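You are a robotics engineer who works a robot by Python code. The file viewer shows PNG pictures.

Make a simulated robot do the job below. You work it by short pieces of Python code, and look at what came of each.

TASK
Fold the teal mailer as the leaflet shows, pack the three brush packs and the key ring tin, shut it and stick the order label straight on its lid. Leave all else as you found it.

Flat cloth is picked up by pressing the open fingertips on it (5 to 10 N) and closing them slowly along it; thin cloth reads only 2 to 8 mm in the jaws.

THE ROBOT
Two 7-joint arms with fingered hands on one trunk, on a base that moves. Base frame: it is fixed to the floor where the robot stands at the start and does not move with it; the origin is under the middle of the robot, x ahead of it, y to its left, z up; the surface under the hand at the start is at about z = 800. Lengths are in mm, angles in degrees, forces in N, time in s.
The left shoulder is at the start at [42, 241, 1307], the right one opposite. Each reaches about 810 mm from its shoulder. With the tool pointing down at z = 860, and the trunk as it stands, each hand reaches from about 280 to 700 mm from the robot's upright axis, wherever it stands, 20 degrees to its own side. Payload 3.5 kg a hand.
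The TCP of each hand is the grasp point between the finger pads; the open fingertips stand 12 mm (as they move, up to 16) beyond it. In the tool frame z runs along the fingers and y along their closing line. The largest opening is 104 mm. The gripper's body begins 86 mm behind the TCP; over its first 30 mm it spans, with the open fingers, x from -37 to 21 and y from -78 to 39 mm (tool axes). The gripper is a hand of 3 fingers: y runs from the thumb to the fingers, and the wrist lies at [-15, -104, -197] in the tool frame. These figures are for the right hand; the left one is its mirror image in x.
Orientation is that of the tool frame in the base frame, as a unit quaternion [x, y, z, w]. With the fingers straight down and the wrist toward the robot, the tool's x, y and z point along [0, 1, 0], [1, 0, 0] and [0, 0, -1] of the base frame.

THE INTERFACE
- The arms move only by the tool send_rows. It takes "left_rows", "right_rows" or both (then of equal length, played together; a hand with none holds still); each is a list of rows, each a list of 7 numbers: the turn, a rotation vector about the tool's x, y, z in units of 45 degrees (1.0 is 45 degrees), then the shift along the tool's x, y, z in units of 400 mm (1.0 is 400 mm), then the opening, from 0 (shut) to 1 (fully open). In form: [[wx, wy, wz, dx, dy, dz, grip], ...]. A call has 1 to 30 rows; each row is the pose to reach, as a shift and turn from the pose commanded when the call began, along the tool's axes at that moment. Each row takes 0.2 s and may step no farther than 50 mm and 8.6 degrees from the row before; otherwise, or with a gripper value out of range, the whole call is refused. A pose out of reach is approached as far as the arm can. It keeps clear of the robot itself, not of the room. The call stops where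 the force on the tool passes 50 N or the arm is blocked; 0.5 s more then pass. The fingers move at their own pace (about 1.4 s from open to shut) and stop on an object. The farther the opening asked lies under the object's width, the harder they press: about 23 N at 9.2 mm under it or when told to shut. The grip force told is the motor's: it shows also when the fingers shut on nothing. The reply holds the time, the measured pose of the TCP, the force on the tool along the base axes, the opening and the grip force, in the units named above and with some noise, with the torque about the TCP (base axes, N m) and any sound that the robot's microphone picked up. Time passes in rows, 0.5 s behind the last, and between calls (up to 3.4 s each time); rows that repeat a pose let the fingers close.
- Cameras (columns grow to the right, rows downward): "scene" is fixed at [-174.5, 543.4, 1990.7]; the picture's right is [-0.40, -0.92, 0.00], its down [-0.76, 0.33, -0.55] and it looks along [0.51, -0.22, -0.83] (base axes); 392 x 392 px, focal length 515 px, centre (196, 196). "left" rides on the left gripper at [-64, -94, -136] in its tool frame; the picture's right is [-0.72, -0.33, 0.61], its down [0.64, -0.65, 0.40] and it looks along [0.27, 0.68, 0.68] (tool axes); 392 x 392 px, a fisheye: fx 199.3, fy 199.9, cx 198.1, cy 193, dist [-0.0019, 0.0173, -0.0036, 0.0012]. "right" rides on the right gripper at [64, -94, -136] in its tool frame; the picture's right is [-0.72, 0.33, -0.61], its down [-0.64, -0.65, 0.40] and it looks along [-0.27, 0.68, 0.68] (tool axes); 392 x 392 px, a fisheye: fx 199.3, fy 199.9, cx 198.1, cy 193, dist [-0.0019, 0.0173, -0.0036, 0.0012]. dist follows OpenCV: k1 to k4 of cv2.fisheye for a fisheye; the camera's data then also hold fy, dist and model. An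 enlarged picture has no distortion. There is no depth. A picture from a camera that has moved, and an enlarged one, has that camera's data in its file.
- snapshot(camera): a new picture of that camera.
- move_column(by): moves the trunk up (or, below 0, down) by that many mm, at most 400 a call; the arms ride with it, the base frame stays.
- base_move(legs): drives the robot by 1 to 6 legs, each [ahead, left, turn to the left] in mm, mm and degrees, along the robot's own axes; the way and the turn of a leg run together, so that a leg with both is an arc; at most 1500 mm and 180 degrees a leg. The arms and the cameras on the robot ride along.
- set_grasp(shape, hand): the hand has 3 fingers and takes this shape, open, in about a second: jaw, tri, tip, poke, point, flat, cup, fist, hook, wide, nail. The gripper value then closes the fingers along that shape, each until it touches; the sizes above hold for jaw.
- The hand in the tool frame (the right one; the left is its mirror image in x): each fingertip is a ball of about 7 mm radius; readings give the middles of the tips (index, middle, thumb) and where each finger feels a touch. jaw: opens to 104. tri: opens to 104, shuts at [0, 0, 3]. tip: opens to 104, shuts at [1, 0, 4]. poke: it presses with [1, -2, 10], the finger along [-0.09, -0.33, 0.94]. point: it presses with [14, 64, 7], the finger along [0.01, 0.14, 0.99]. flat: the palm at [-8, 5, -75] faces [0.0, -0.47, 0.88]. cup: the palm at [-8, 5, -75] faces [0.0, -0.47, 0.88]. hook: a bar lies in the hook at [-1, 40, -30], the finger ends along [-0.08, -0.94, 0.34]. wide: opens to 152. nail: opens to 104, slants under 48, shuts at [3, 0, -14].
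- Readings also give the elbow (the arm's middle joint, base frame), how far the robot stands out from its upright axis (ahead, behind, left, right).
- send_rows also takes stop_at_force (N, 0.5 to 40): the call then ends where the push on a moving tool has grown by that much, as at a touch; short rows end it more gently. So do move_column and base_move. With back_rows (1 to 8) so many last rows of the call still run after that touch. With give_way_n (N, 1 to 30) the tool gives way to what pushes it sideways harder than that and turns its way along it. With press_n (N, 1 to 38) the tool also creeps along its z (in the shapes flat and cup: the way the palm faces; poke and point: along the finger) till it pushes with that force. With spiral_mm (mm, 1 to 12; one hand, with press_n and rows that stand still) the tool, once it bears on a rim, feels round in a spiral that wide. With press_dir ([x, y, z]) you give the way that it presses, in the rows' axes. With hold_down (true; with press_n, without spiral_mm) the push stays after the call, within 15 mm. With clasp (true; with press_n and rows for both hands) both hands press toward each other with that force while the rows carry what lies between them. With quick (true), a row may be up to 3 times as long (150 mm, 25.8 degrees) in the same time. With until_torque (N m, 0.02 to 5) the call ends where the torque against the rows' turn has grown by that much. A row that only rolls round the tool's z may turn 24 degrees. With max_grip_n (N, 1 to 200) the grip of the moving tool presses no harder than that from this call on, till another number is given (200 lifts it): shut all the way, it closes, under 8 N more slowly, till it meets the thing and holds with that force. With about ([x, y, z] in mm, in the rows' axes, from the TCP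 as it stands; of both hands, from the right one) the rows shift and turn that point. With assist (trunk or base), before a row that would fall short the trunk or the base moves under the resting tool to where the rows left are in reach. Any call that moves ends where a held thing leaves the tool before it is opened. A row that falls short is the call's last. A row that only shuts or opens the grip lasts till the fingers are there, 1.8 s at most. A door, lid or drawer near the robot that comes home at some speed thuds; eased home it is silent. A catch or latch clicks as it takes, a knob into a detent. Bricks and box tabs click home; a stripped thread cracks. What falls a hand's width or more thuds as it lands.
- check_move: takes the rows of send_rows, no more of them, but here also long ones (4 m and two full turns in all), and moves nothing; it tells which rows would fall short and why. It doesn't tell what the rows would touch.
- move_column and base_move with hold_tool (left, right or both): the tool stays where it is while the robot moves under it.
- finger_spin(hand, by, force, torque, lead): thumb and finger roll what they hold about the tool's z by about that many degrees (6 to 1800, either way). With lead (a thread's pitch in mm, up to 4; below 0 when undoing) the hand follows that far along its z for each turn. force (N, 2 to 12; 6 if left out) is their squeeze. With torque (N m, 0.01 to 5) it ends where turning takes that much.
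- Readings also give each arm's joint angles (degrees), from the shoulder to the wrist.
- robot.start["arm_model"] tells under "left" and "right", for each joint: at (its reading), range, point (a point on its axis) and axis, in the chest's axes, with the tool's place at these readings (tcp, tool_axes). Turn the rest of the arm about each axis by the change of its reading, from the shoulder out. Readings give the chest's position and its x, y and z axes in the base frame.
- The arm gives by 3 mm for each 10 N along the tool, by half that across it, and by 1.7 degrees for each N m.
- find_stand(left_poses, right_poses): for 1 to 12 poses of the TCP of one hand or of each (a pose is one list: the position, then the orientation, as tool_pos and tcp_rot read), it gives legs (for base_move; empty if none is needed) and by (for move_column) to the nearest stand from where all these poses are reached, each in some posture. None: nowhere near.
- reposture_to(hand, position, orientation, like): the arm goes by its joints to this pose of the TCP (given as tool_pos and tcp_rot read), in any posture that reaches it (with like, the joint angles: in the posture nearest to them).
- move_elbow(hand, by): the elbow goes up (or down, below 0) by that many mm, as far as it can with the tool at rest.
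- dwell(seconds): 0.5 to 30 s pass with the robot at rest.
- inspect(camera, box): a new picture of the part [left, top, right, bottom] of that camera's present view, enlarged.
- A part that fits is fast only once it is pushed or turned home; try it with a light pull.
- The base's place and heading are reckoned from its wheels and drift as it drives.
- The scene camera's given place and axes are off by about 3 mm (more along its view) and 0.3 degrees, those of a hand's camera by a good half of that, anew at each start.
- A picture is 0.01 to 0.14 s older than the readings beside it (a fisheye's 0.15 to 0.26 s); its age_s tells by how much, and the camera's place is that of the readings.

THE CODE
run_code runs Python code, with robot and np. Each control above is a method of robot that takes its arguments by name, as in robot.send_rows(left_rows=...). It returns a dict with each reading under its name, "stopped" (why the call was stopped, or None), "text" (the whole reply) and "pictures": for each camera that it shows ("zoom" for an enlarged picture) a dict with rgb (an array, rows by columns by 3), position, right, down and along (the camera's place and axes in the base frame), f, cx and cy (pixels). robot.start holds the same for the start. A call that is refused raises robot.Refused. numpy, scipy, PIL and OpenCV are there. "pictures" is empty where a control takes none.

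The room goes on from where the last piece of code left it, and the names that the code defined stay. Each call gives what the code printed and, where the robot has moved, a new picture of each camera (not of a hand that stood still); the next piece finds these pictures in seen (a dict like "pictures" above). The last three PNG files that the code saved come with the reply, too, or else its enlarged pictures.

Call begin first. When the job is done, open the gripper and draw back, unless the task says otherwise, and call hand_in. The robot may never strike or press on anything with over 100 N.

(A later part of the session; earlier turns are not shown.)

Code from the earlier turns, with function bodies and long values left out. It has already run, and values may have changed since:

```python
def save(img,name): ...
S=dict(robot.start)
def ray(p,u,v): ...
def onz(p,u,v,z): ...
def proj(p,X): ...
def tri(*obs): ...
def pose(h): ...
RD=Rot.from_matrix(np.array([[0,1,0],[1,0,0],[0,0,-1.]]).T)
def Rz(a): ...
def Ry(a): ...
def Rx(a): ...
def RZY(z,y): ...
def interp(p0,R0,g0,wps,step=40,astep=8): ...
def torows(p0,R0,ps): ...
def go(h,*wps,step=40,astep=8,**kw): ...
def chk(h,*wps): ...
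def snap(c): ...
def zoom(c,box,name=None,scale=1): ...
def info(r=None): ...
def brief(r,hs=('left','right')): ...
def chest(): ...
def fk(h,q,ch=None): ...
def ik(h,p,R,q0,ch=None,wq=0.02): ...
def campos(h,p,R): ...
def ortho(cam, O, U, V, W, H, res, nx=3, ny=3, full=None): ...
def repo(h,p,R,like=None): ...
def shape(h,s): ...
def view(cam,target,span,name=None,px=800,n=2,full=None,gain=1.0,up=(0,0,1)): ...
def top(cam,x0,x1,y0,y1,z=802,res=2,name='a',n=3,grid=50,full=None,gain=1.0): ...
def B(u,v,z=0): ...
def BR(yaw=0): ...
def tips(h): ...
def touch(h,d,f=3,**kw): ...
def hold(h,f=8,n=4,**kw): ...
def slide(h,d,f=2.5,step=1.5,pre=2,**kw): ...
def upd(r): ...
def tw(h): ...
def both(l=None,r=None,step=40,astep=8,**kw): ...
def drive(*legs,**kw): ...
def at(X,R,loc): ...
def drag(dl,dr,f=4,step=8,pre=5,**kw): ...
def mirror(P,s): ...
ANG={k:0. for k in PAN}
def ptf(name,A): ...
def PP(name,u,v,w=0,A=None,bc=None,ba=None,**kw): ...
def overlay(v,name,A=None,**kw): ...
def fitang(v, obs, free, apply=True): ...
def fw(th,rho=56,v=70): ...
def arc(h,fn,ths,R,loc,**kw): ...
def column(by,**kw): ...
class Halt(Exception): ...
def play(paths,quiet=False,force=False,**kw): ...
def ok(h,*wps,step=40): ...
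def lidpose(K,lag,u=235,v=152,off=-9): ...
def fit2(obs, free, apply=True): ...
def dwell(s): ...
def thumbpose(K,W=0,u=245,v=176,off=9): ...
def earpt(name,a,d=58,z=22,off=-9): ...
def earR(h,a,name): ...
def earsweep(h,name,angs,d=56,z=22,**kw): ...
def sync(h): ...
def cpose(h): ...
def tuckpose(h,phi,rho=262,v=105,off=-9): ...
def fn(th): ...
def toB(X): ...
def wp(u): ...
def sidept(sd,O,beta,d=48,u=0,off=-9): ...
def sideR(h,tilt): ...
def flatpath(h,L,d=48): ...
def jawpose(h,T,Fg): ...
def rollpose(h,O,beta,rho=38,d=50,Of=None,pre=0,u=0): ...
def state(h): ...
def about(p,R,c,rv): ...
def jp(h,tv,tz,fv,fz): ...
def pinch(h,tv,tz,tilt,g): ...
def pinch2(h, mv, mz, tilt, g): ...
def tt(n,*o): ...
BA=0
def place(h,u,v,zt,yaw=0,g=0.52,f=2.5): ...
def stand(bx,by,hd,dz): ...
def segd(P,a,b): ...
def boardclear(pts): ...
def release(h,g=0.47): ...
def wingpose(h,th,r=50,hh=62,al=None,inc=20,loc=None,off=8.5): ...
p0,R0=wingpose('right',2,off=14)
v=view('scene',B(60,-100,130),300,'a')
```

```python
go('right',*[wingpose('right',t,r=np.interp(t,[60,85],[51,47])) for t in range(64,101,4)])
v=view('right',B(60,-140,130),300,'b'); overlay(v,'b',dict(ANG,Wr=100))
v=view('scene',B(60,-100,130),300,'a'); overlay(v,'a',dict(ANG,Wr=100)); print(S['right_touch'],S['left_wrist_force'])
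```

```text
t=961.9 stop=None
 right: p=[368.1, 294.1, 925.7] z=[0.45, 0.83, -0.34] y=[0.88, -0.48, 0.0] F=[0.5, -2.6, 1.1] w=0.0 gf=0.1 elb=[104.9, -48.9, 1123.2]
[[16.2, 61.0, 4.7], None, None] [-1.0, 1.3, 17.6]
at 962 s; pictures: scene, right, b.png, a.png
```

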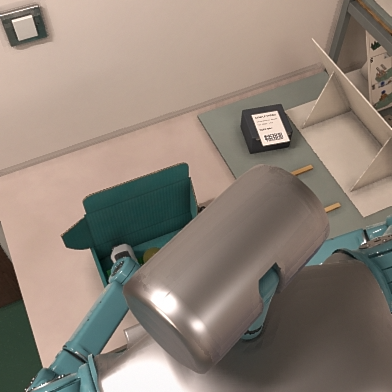

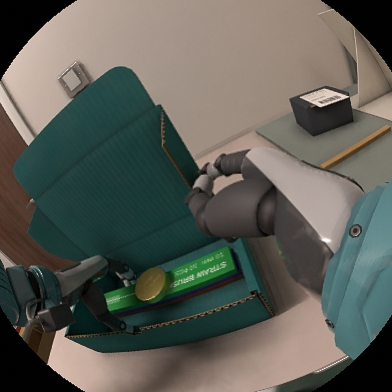

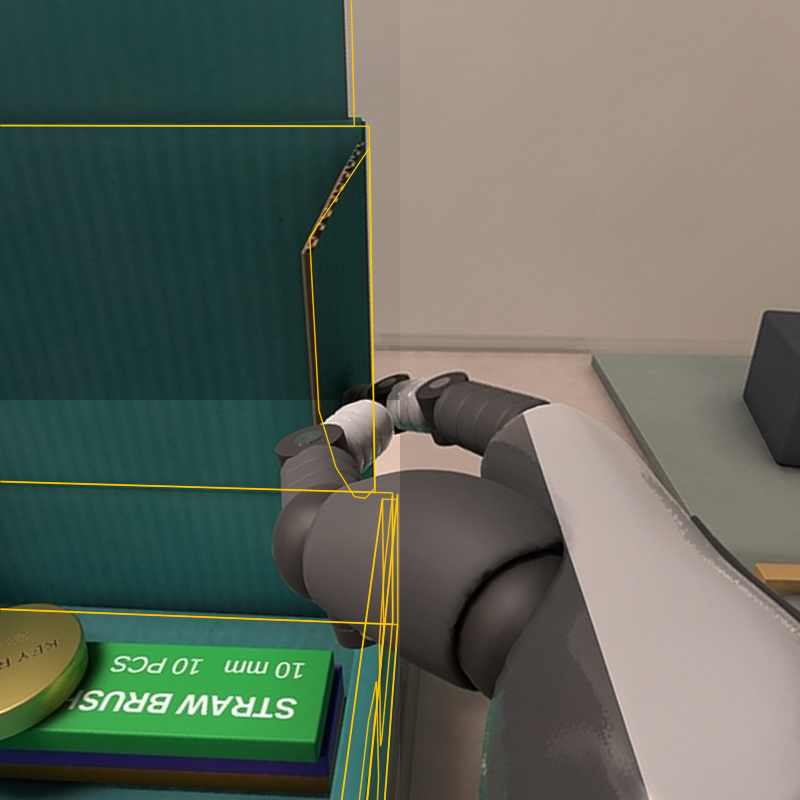

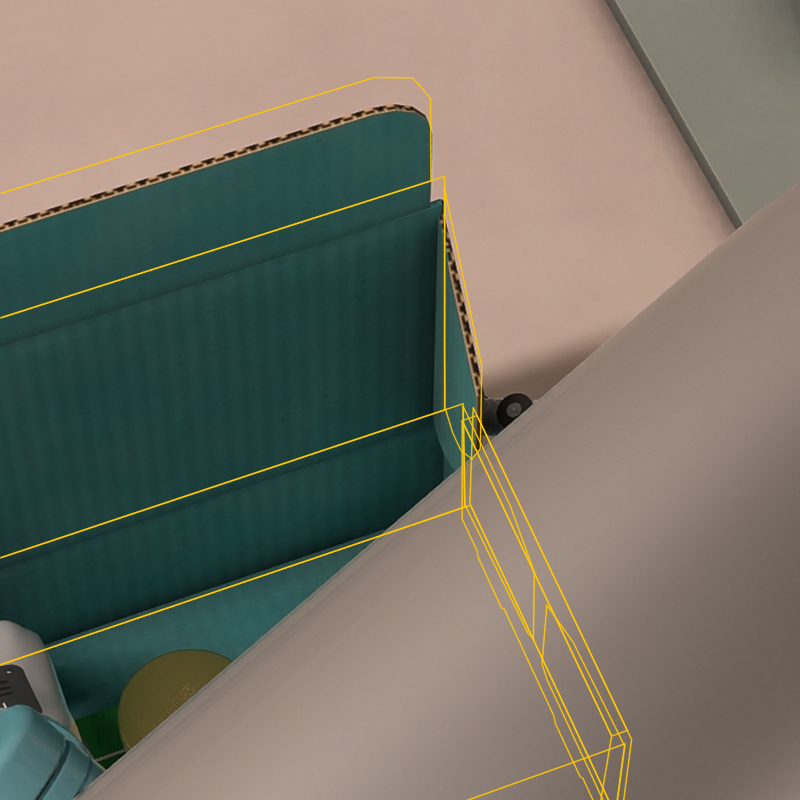

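```python
go('right',*[wingpose('right',t,r=49) for t in list(range(104,123,3))+[122]*8],quiet=True); print(S['right_wrist_force'])
v=view('right',B(60,-120,130),300,'c'); overlay(v,'c',dict(ANG,Wr=125))
go('right',*[wingpose('right',t,r=50) for t in range(116,59,-5)])
v=view('right',B(60,-140,130),300,'b'); overlay(v,'b',dict(ANG,Wr=85))
v=view('scene',B(60,-100,130),300,'a'); overlay(v,'a',dict(ANG,Wr=85)); print(S['right_touch'],S['left_wrist_force'])
```

```text
[-1.9, -1.9, 0.5]
t=968.5 stop=None
 right: p=[372.5, 249.6, 924.1] z=[0.23, 0.91, -0.34] y=[0.97, -0.25, 0.0] F=[-0.7, 0.8, -0.7] w=95.9 gf=0.0 elb=[102.9, -79.5, 1164.5]
None [-0.7, 1.5, 18.1]
at 969 s; pictures: scene, right, c.png, b.png, a.png
```

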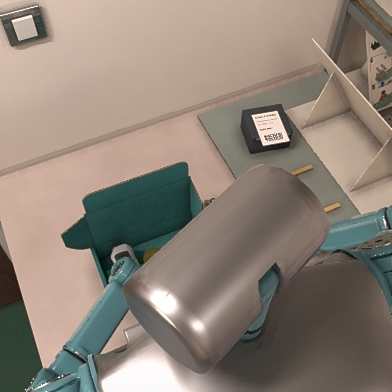

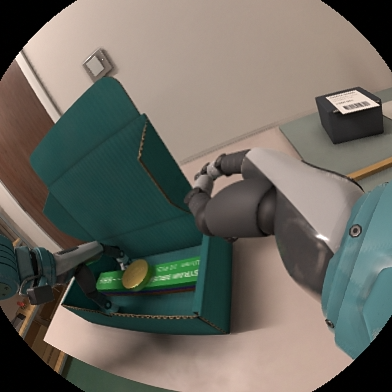

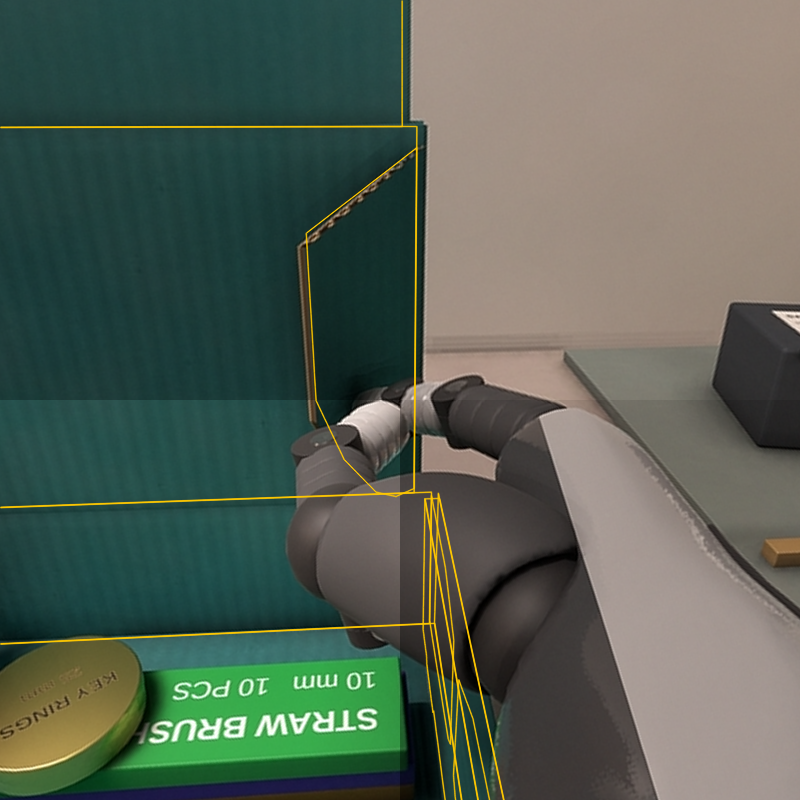

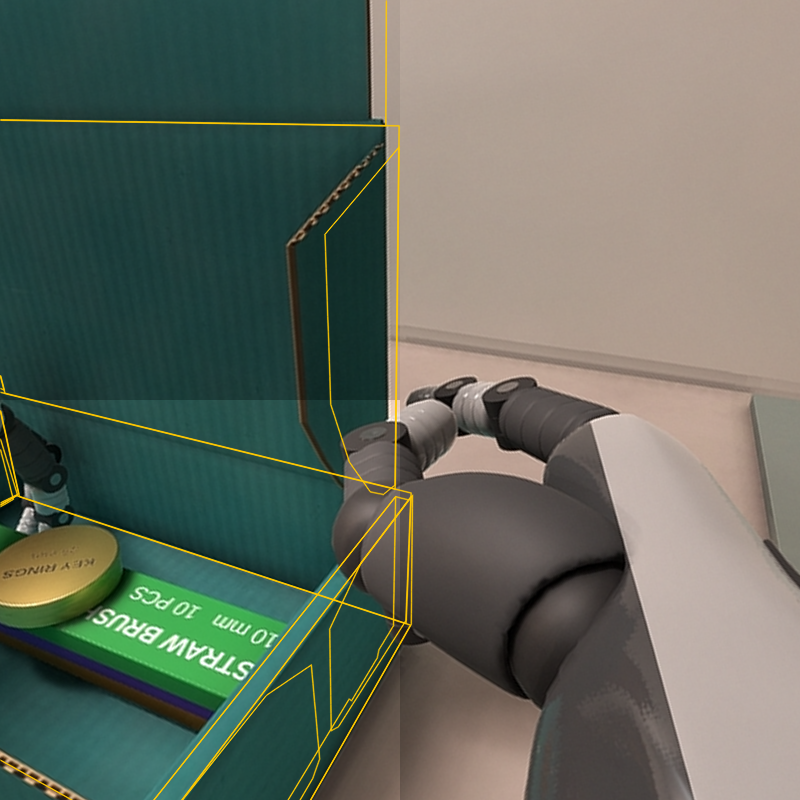

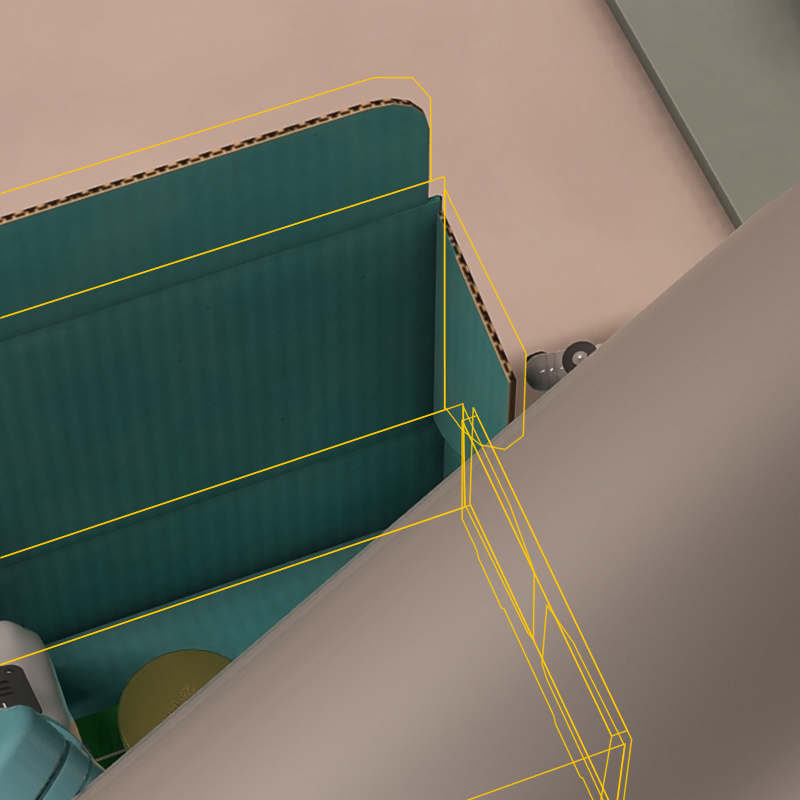

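```python
fit2({'b':[('L',301,-127.7,385,121),('Wr',271,-191.7,289,244),('Wr',218,-191.7,303,421),('K',149.8,100,0,397)]},['K','L','Wr'],apply=False)
ANG.update(K=88,L=2,Wr=91)
p,R=cpose('right')
go('right',(p+[-10,-70,30],),((320,180,1000),RD),step=35,quiet=True)
shape('right','jaw')
p,R=pose('left'); go('left',(p+[0,0,12],RD),step=4,quiet=True)
go('left',(B(0,68,110),),(B(-40,110,170),),((320,620,1000),),step=35,quiet=True)
shape('left','point')
p0,R0=wingpose('left',10,off=14)
print(ok('left',(p0+[0,60,10],R0),(p0,),*[wingpose('left',t) for t in(30,60,90,125)]))
print(ok('right',(B(-40,-110,170),RD,0.68),(B(4,-62,110),),(B(4,-62,15),)))
```

```text
{'K': 99.0, 'L': -10.8, 'Wr': 84.8} res [1.9 1.5 1.1 2.2] cam [-1.5 -0.  -0.1 -0.   1.2  0.2]
right jaw [[5.7, 57.5, 3.6], [-11.1, 54.0, 5.4], [1.5, -53.6, 2.7]] 95.3
left point [[-12.7, 60.3, 2.2], [9.7, -7.6, -51.8], [-19.8, 33.1, -27.6]] 0.4
ok
ok
at 979 s; pictures: scene, right, left
```

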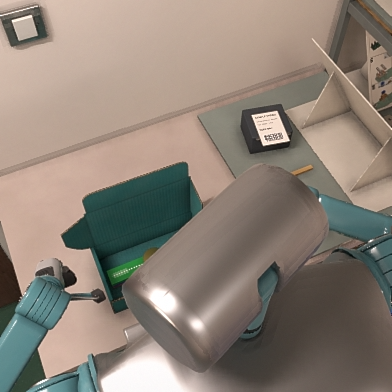

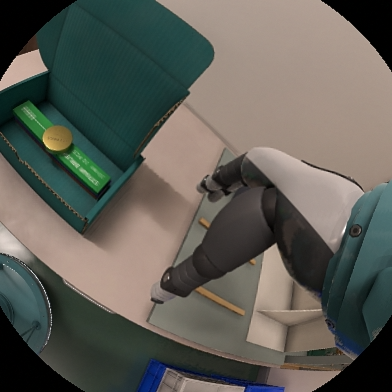

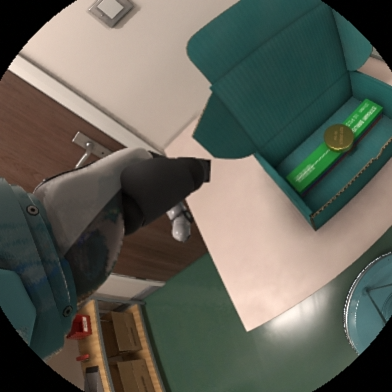

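```python
go('right',((315,180,990),RD,0.68),((315,180,990),),((315,180,990),),((320,336,970),),(B(4,-62,110),),step=35,quiet=True)
v=view('left',B(60,140,130),340,'a'); overlay(v,'a',ANG)
p0,R0=wingpose('left',10,off=15)
go('left',(p0+[0,60,10],R0),quiet=True)
v=view('left',B(60,140,130),300,'b'); overlay(v,'b',ANG); info()
```

```text
left_joint angles: [2.2, 36.2, -9.4, 81.7, 117.8, -42.2, -14.4]
    left_elbow: [26.8, 815.5, 1066.1]
    right_joint angles: [25.9, 16.3, -52.1, 107.2, -1.6, -85.6, 53.9]
    right_elbow: [129.1, 96.4, 1053.6]
    left joints allow a turn about the tool's z of: [60.0, -150.0]
    trunk travel left (down, up): [-411.0, 343.0]
    robot x, y, heading: [-39.9, 405.7, -0.3]
    stands out: [520.0, 240.0, 487.0, 371.0]
    chest position: [-18.8, 401.7, 1317.6]
at 985 s; pictures: scene, right, left, a.png, b.png
```

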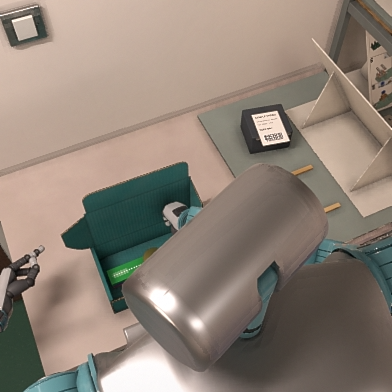

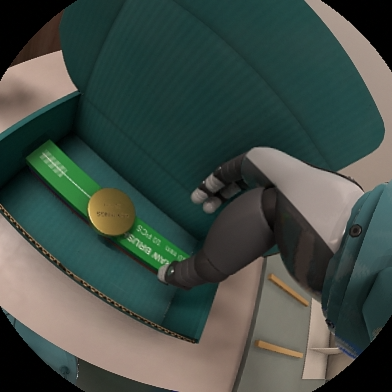

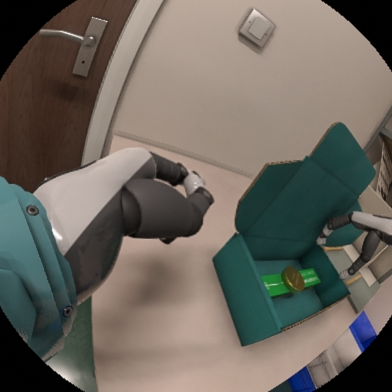

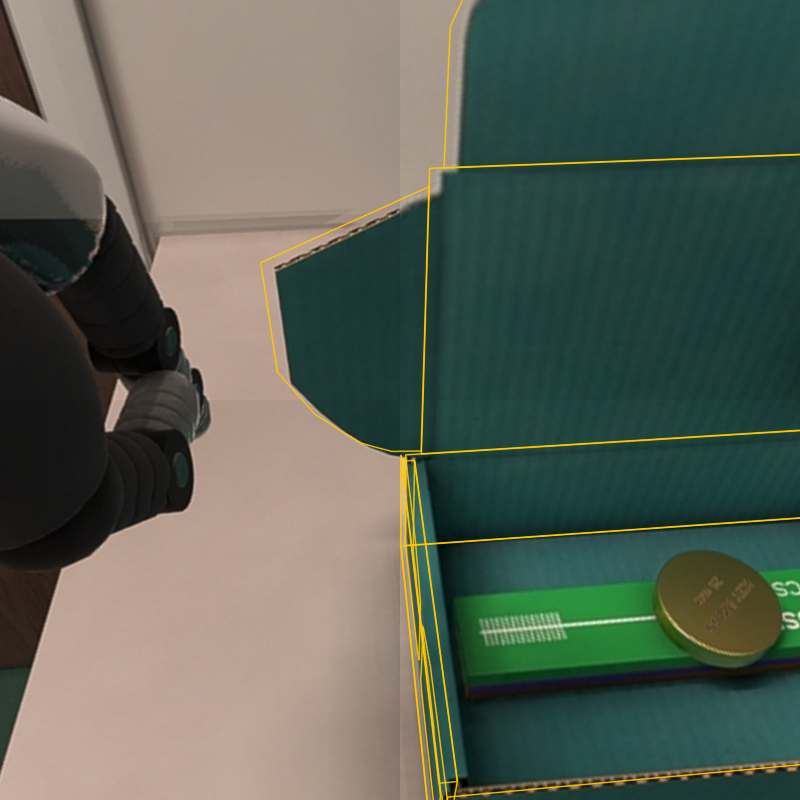

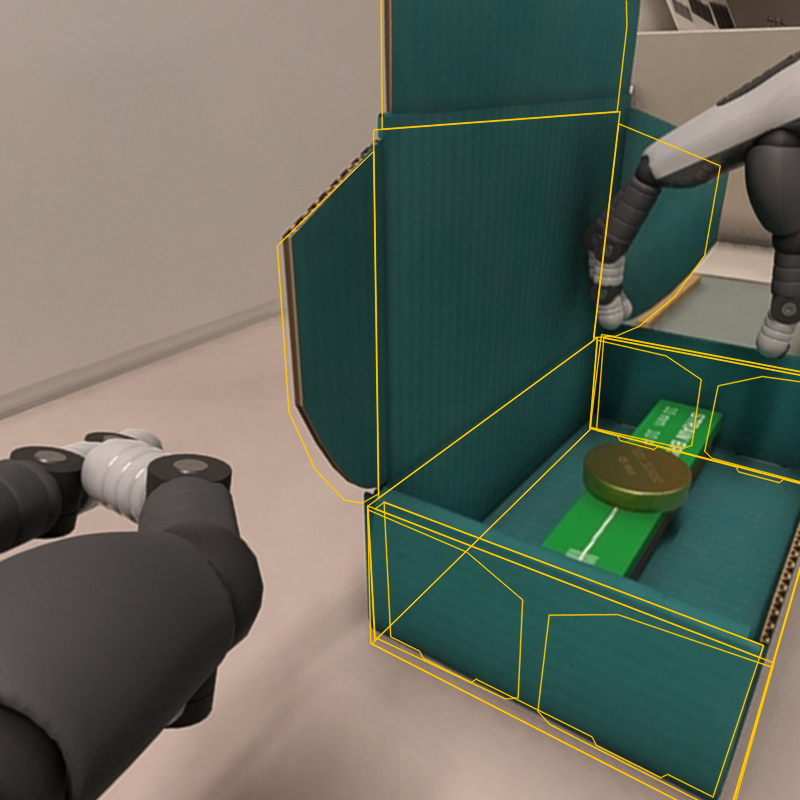

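```python
p0,R0=wingpose('left',10,r=49,off=15)
go('left',(p0+[0,25,0],),(p0,),step=12,quiet=True); print(tips('left').round(1), S['left_fingertips'])
go('right',(B(4,-62,28),),step=15,stop_at_force=3,quiet=True)
touch('right',(0,0,-16),3,quiet=True)
hold('right',18); print(tips('right').round(1))
v=view('left',B(60,140,130),300,'c'); overlay(v,'c',ANG)
go('left',*[wingpose('left',t,r=np.interp(t,[60,85],[50,46])) for t in range(12,101,4)])
v=view('left',B(60,140,130),300,'b'); overlay(v,'b',dict(ANG,Wl=100))
v=view('scene',B(60,100,130),300,'a'); overlay(v,'a',dict(ANG,Wl=100)); print(S['left_touch'],S['right_wrist_force'])
```

```text
[[470.2 575.1 931.5]
 [400.5 634.1 930.3]
 [442.1 599.4 945.5]] [[-13.1, 57.3, 2.8], [10.2, -7.2, -57.5], [-17.2, 31.3, -26.9]]
  >stopped in row 4 (right hand): the force on the tool changed by as much as was asked; the commanded pose now lies on the row's line, as far along as the tool got
t=993.2 stop=None
 right: p=[396.6, 336.4, 813.1] z=[0.01, 0.0, -1.0] y=[1.0, -0.0, 0.01] F=[-2.4, -2.0, 17.9] w=69.6 gf=0.1 elb=[112.3, 106.6, 1038.5]
[[440.2 342.2 810. ]
 [436.9 325.9 810.7]
 [351.6 337.  810.4]]
t=998.3 stop=None
 left: p=[363.5, 502.4, 922.4] z=[0.45, -0.83, -0.34] y=[0.88, 0.48, -0.01] F=[-1.1, 1.9, 0.4] w=0.4 gf=0.0 elb=[-87.8, 668.1, 1025.1]
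[[-15.7, 59.4, 6.5], None, None] [-1.1, -2.3, 17.8]
at 998 s; pictures: scene, right, left, c.png, b.png, a.png
```

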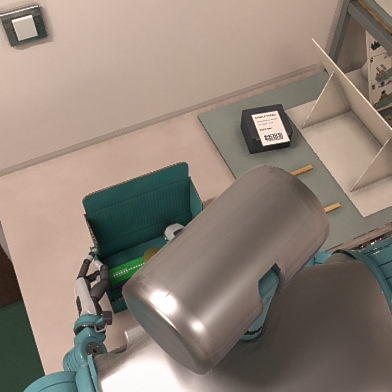

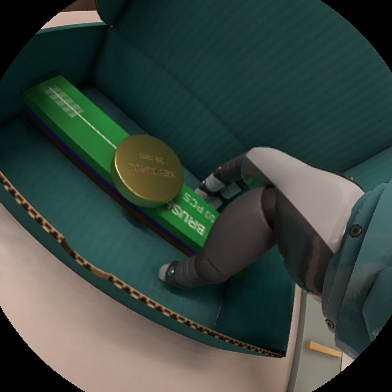

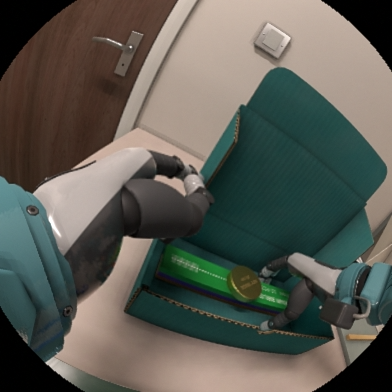

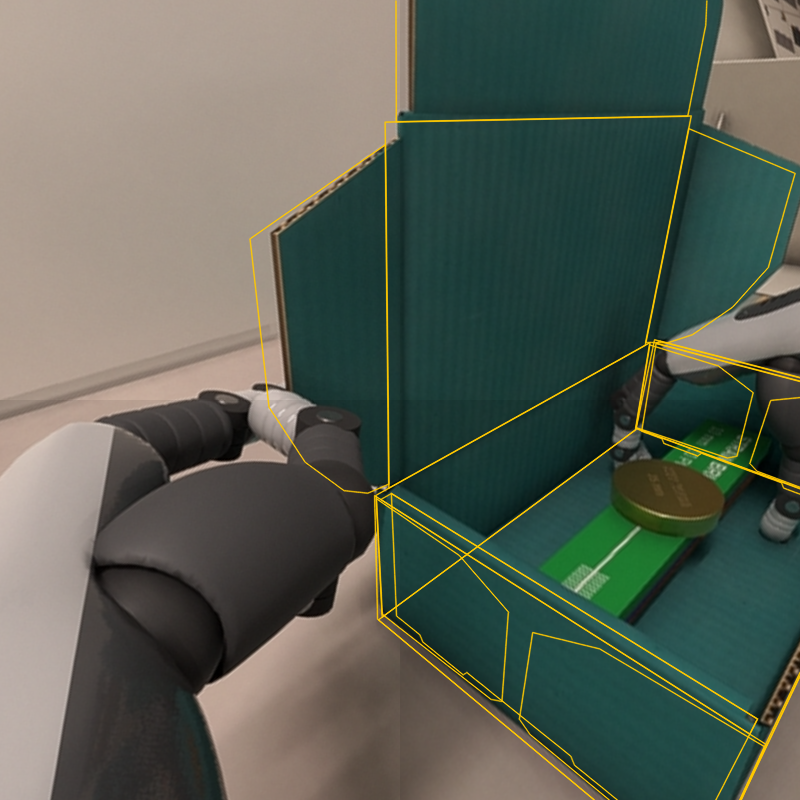

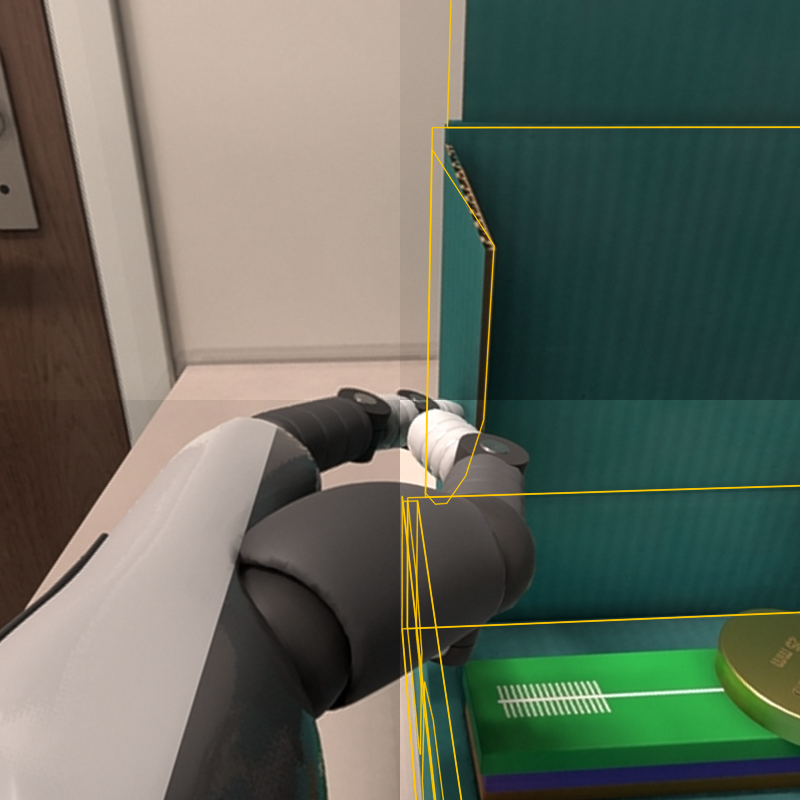

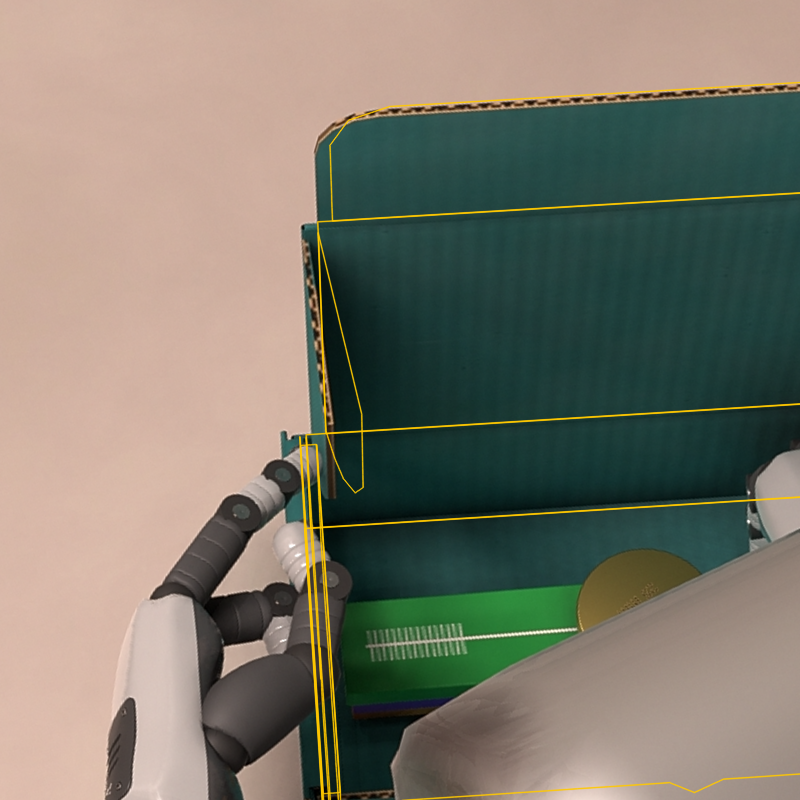

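```python
go('left',*[wingpose('left',t,r=48) for t in list(range(104,129,3))+[128]*8],quiet=True); print(S['left_wrist_force'])
v=view('left',B(60,120,130),300,'c'); overlay(v,'c',dict(ANG,Wl=125))
go('left',*[wingpose('left',t,r=49) for t in range(122,64,-5)])
v=view('left',B(60,60,130),400,'b'); overlay(v,'b',dict(ANG,Wl=90))
v=view('scene',B(60,0,130),400,'a'); overlay(v,'a',dict(ANG,Wl=90)); print(S['left_touch'],S['right_wrist_force'])
```

```text
[-0.3, 2.1, 0.0]
t=1007.0 stop=None
 left: p=[366.2, 540.4, 922.1] z=[0.27, -0.9, -0.34] y=[0.96, 0.28, -0.0] F=[-0.2, -0.3, -0.5] w=96.2 gf=0.0 elb=[-10.0, 825.4, 1076.7]
None [-1.7, -2.3, 17.1]
at 1007 s; pictures: scene, left, c.png, b.png, a.png
```

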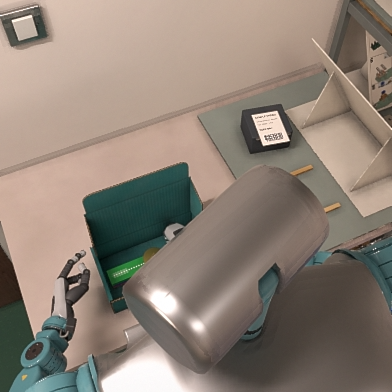

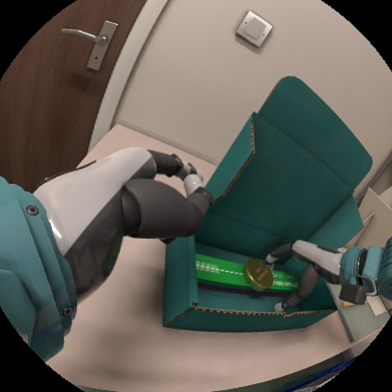

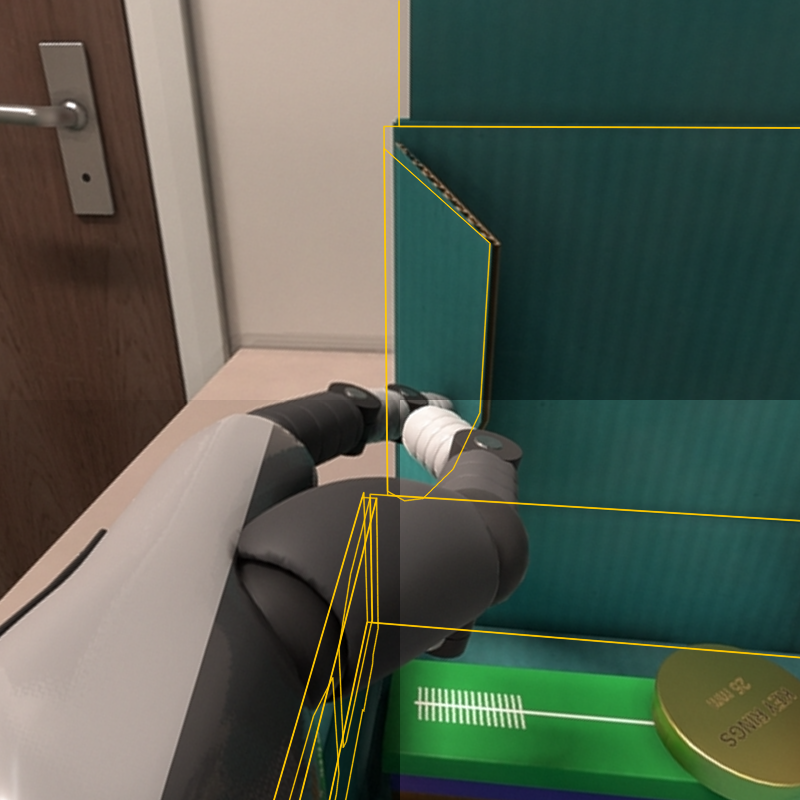

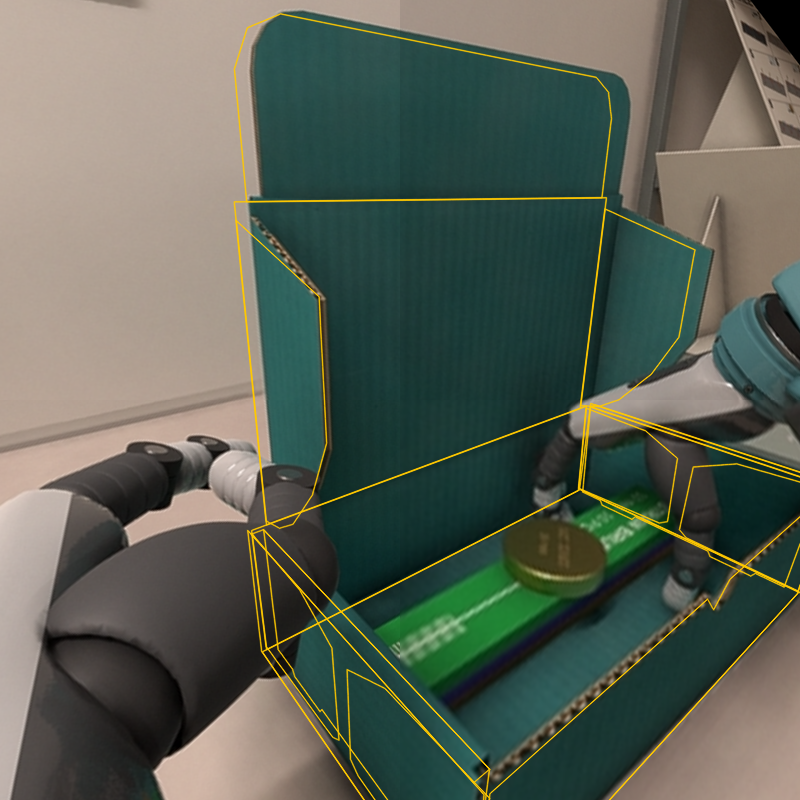

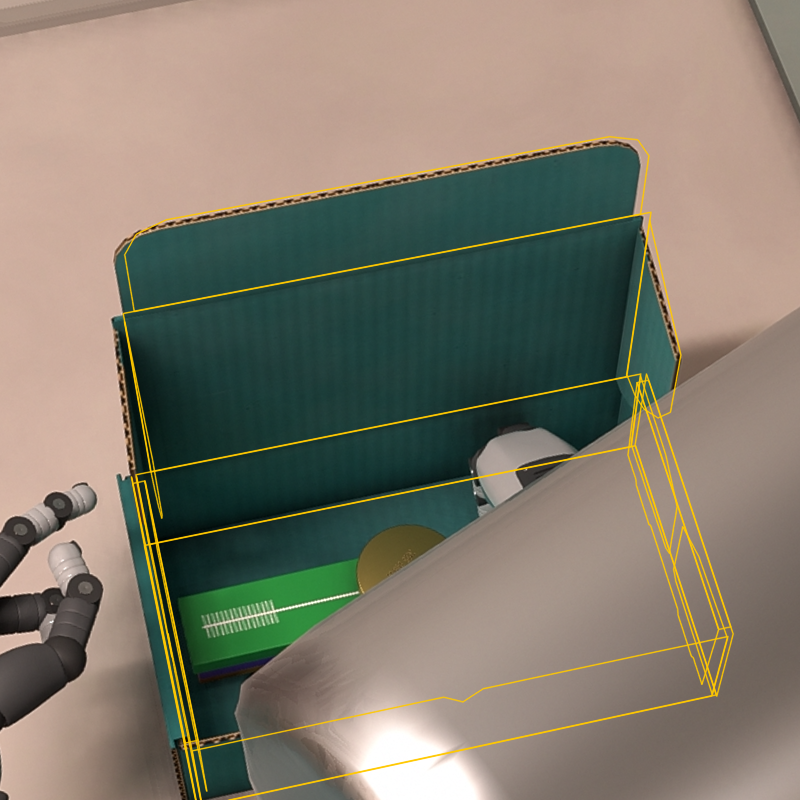

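```python
p,R=cpose('left')
go('left',(p+[-20,60,30],),((320,595,950),RD),step=35,quiet=True)
p,R=pose('right'); go('right',(p+[-2,0,12],RD),step=4,quiet=True)
go('right',(B(0,-62,110),),((320,336,950),),((320,204,950),),step=35,quiet=True)
dwell(0.5)
v=view('left',B(30,129,110),260,'a'); print(v['position'])
v=view('right',B(30,-129,110),260,'b'); print(v['position'])
```

```text
[ 228.   532.6 1085.3]
[ 225.   268.3 1085.3]
at 1014 s; pictures: scene, right, left, a.png, b.png
```

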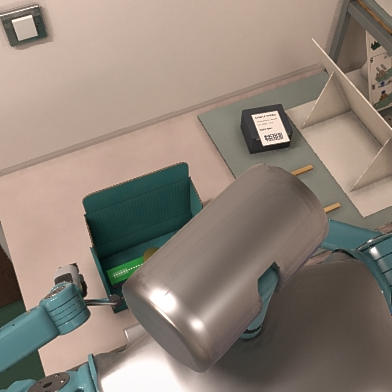

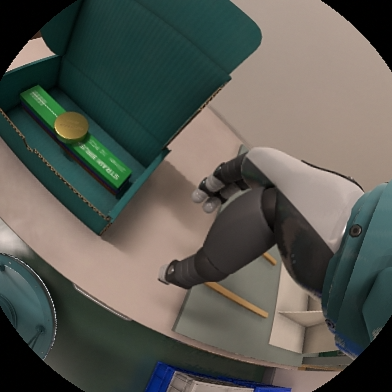

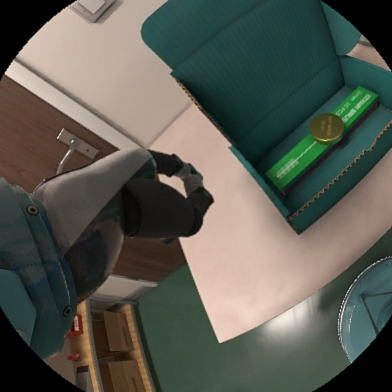

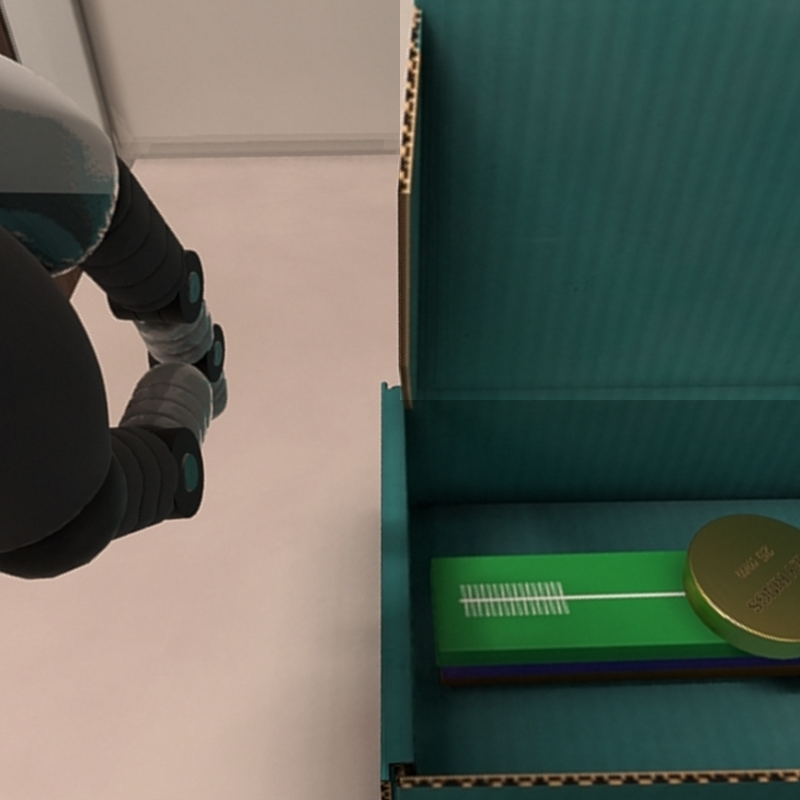

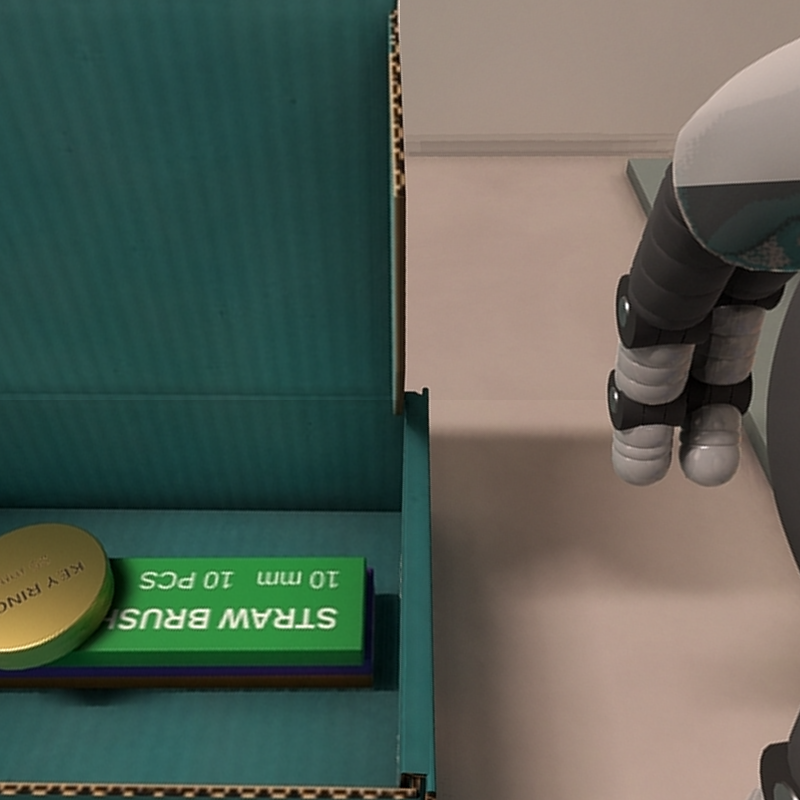

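```python
ANG.update(K=88.5,L=2.5,Wl=87,Wr=90)
def RP(beta,yaw=0):
    b=np.radians(beta); return Rz(BA+yaw)*RZY([np.sin(b),0,-np.cos(b)],[np.cos(b),0,np.sin(b)])
def tuckpinch(T,v=-70,a=52,beta=None,L=None,g=None):
    beta=15+0.72*T if beta is None else beta
    X=PP('T',299.5+a,v,0,T=T,L=ANG['L'] if L is None else L); R=RP(beta)
    return at(X,R,[0,-0.5,3.5]),R,g
for dz in(0,60,120):
    c,C=chest(); ch=(c+[0,0,dz],C); q=np.array([40,40,-50,110,20,-90,70.]); print(dz)
    for w in [tuckpinch(0,a=90),tuckpinch(0),tuckpinch(35),tuckpinch(70),tuckpinch(105)]:
        q,e1,e2=ik('right',w[0],w[1],q,ch); pts=fk('right',q,ch)[2]; print('  ',np.round(w[0]),np.round(q),round(e1,1),round(e2,1),np.round(pts[3]),np.round(pts[5]))
    q,e1,e2=ik('left',B(4,68,13),Rz(-25)*RD,[26,17,-54,106,0,-84,56],ch); print('  L',np.round(q),round(e1,1))
v=view('right',B(70,-40,230),300,'b'); overlay(v,'b',ANG)
v=view('left',B(70,40,230),300,'a'); overlay(v,'a',ANG)
```

```text
0
   [ 465.  328. 1117.] [  58.   22.  -58.  118.   14. -100.   62.] 0.0 0.0 [ 244.   70. 1161.] [ 313.  313. 1281.]
   [ 465.  328. 1079.] [ 54.  23. -61. 116.  10. -95.  64.] 0.0 0.0 [ 231.   64. 1145.] [ 313.  313. 1243.]
   [ 434.  328. 1069.] [ 44.  29. -77. 125. -29. -89.  77.] 0.0 0.0 [ 187.   39. 1111.] [ 227.  313. 1152.]
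   [ 414.  328. 1042.] [ 40.  28. -93. 111. -67. -89.  98.] 0.0 0.0 [ 164.   42. 1091.] [ 192.  313. 1030.]
   [ 413.  328. 1010.] [  38.   18. -102.   77.  -90. -103.  121.] 0.0 0.0 [ 164.   95. 1070.] [217. 313. 903.]
  L [ 28.  24. -61.  91.  11. -53.  38.] 0.0
60
   [ 465.  328. 1117.] [ 51.  23. -62. 115.   7. -92.  64.] 0.0 0.0 [ 221.   64. 1193.] [ 313.  313. 1281.]
   [ 465.  328. 1079.] [ 47.  24. -64. 112.   3. -87.  66.] 0.0 0.0 [ 209.   61. 1180.] [ 313.  313. 1243.]
   [ 434.  328. 1069.] [ 37.  28. -78. 117. -37. -82.  83.] 0.0 0.0 [ 161.   41. 1150.] [ 227.  313. 1152.]
   [ 414.  328. 1042.] [ 34.  25. -93.  98. -73. -87. 107.] 0.0 0.0 [ 145.   57. 1131.] [ 192.  313. 1030.]
   [ 413.  328. 1010.] [  32.    9. -100.   54.  -91. -104.  134.] 0.0 0.0 [ 143.  140. 1110.] [217. 313. 903.]
  L [ 27.  20. -64.  77.   8. -42.  40.] 0.0
120
   [ 465.  328. 1117.] [ 45.  24. -64. 110.   1. -84.  67.] 0.0 0.0 [ 199.   62. 1230.] [ 313.  313. 1281.]
   [ 465.  328. 1079.] [ 42.  24. -66. 105.  -3. -78.  69.] 0.0 0.0 [ 189.   64. 1220.] [ 313.  313. 1243.]
   [ 434.  328. 1069.] [ 32.  27. -79. 106. -44. -75.  90.] 0.0 0.0 [ 142.   50. 1193.] [ 227.  313. 1152.]
   [ 414.  328. 1042.] [ 30.  20. -93.  82. -77. -86. 118.] 0.0 0.0 [ 131.   82. 1175.] [ 192.  313. 1030.]
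   [ 413.  328. 1010.] [  26.   -9.  -95.   11.  -90. -103.  158.] 5.6 1.8 [ 110.  238. 1165.] [212. 310. 914.]
  L [ 28.  13. -66.  57.   4. -29.  43.] 0.0
at 1014 s; pictures: b.png, a.png
```

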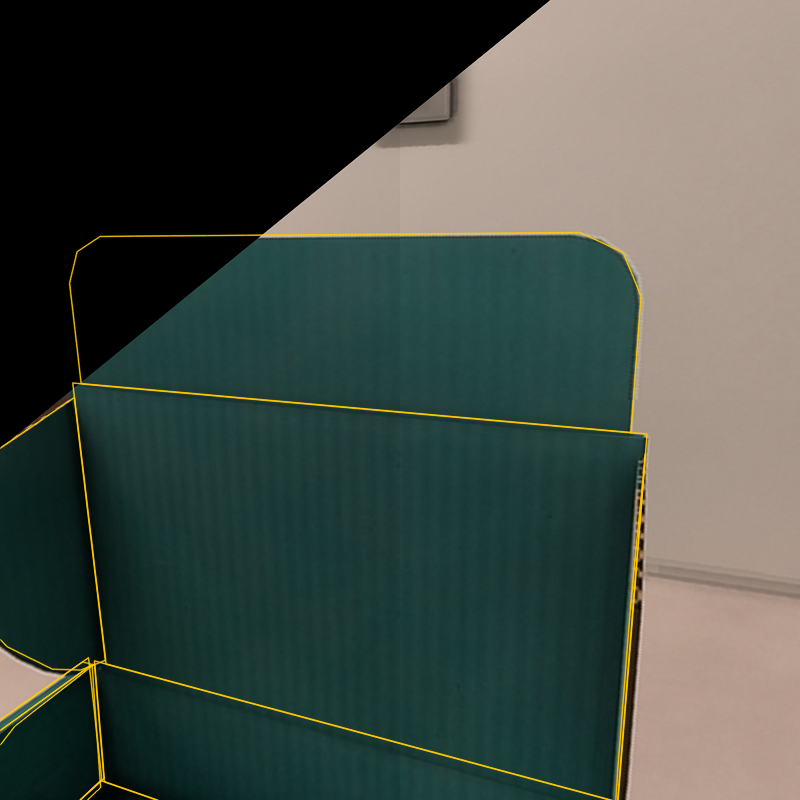

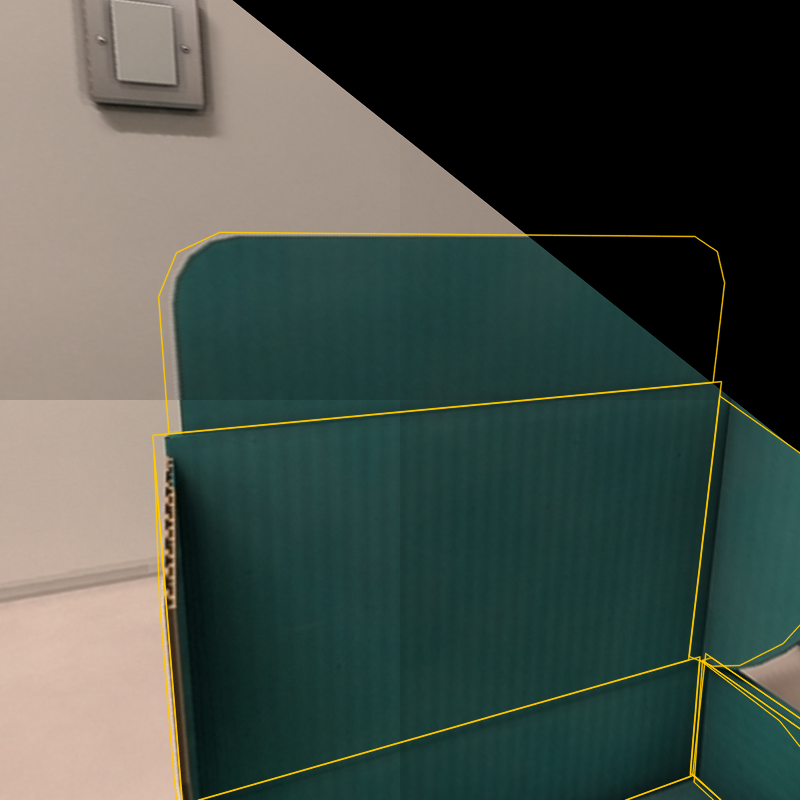

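```python
def tuckpinch(T,v=-70,a=52,beta=None,L=None,g=None):
    beta=15+0.69*T if beta is None else beta
    X=PP('T',299.5+a,v,0,T=T,L=ANG['L'] if L is None else L); R=RP(beta)
    return at(X,R,[0,-0.5,3.5]),R,g
go('left',((300,620,980),RD),quiet=True)
shape('left','jaw')
RL=Rz(-25)*RD
go('left',((300,620,980),RD,0.7),((300,620,980),),((300,620,980),),((320,470,965),RL),(B(4,68,110),RL),step=35,quiet=True)
go('right',((320,230,1060),RD,0.4),((380,300,1140),RP(15)),tuckpinch(0,a=100,g=0.4),step=35); info()
v=view('right',PP('T',350,-70),240,'b'); overlay(v,'b',ANG)
```

```text
left jaw [[-5.7, 59.3, 2.5], [10.8, 53.8, 3.5], [-2.1, -54.3, 3.0]] 98.2
Traceback (most recent call last):
  File "code165", line 9, in <module>
    go('right',((320,230,1060),RD,0.4),((380,300,1140),RP(15)),tuckpinch(0,a=100,g=0.4),step=35); info()
    ~~^^^^^^^^^^^^^^^^^^^^^^^^^^^^^^^^^^^^^^^^^^^^^^^^^^^^^^^^^^^^^^^^^^^^^^^^^^^^^^^^^^^^^^^^^^
  File "code5", line 57, in go
    return play({h:interp(p0,R0,G[h],wps,step,astep)},**kw)
  File "code49", line 13, in play
    if 'would fall short' in t: raise Halt('check: '+t[:400])
                                ^^^^^^^^^^^^^^^^^^^^^^^^^^^^^
Halt: check: right hand would fall short: row 4 (row 4: joint 4 at its end (1 is at the shoulder); short by 19.0 mm and 0.0 degrees; another posture of the arm reaches the last pose; with assist the robot looks for a place from which the rows are in reach)
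right fingertips at the last pose, as now bent (base frame): [[507.0, 333.0, 1134.0], [507.0, 316.0, 1134.0], [424.0, 327.0, 1112.0]]
at 1019 s; pictures: scene, left
```

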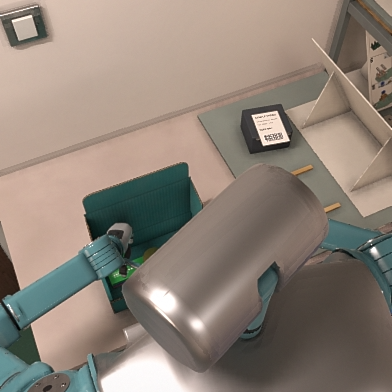

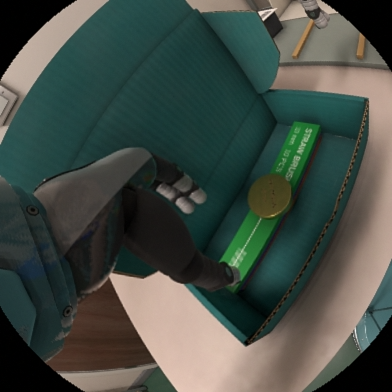

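```python
go('right',((400,170,990),RD,0.4),((440,180,1130),RP(15)),((455,260,1140),),tuckpinch(0,a=100,g=0.4),step=35); info()
v=view('right',PP('T',350,-70),240,'b'); overlay(v,'b',ANG); print(tips('right').round(1),PP('T',366.5,-70))
v=view('scene',PP('T',350,-70),240,'a')
```

```text
t=1022.0 stop=None
 right: p=[465.0, 326.6, 1126.9] z=[0.26, -0.0, -0.97] y=[0.97, -0.01, 0.26] F=[0.2, 0.1, -0.7] w=41.8 gf=0.0 elb=[231.6, 96.5, 1133.0]
    left_joint angles: [52.9, 33.4, -82.6, 108.5, 22.9, -63.7, 57.7]
    left_elbow: [207.9, 783.3, 1144.5]
    right_joint angles: [51.0, 16.4, -48.8, 118.1, 7.6, -102.7, 52.1]
    right_elbow: [231.6, 96.5, 1133.0]
    right joints allow a turn about the tool's z of: [20.0, -230.0]
    trunk travel left (down, up): [-411.0, 343.0]
    robot x, y, heading: [-39.9, 405.7, -0.3]
    stands out: [558.0, 240.0, 445.0, 373.0]
    chest position: [-19.8, 401.2, 1317.8]
[[ 493.5  332.9 1129.8]
 [ 493.   314.8 1130.2]
 [ 437.1  326.8 1116.1]] [ 465.4  328.5 1090.6]
at 1022 s; pictures: scene, right, b.png, a.png
```

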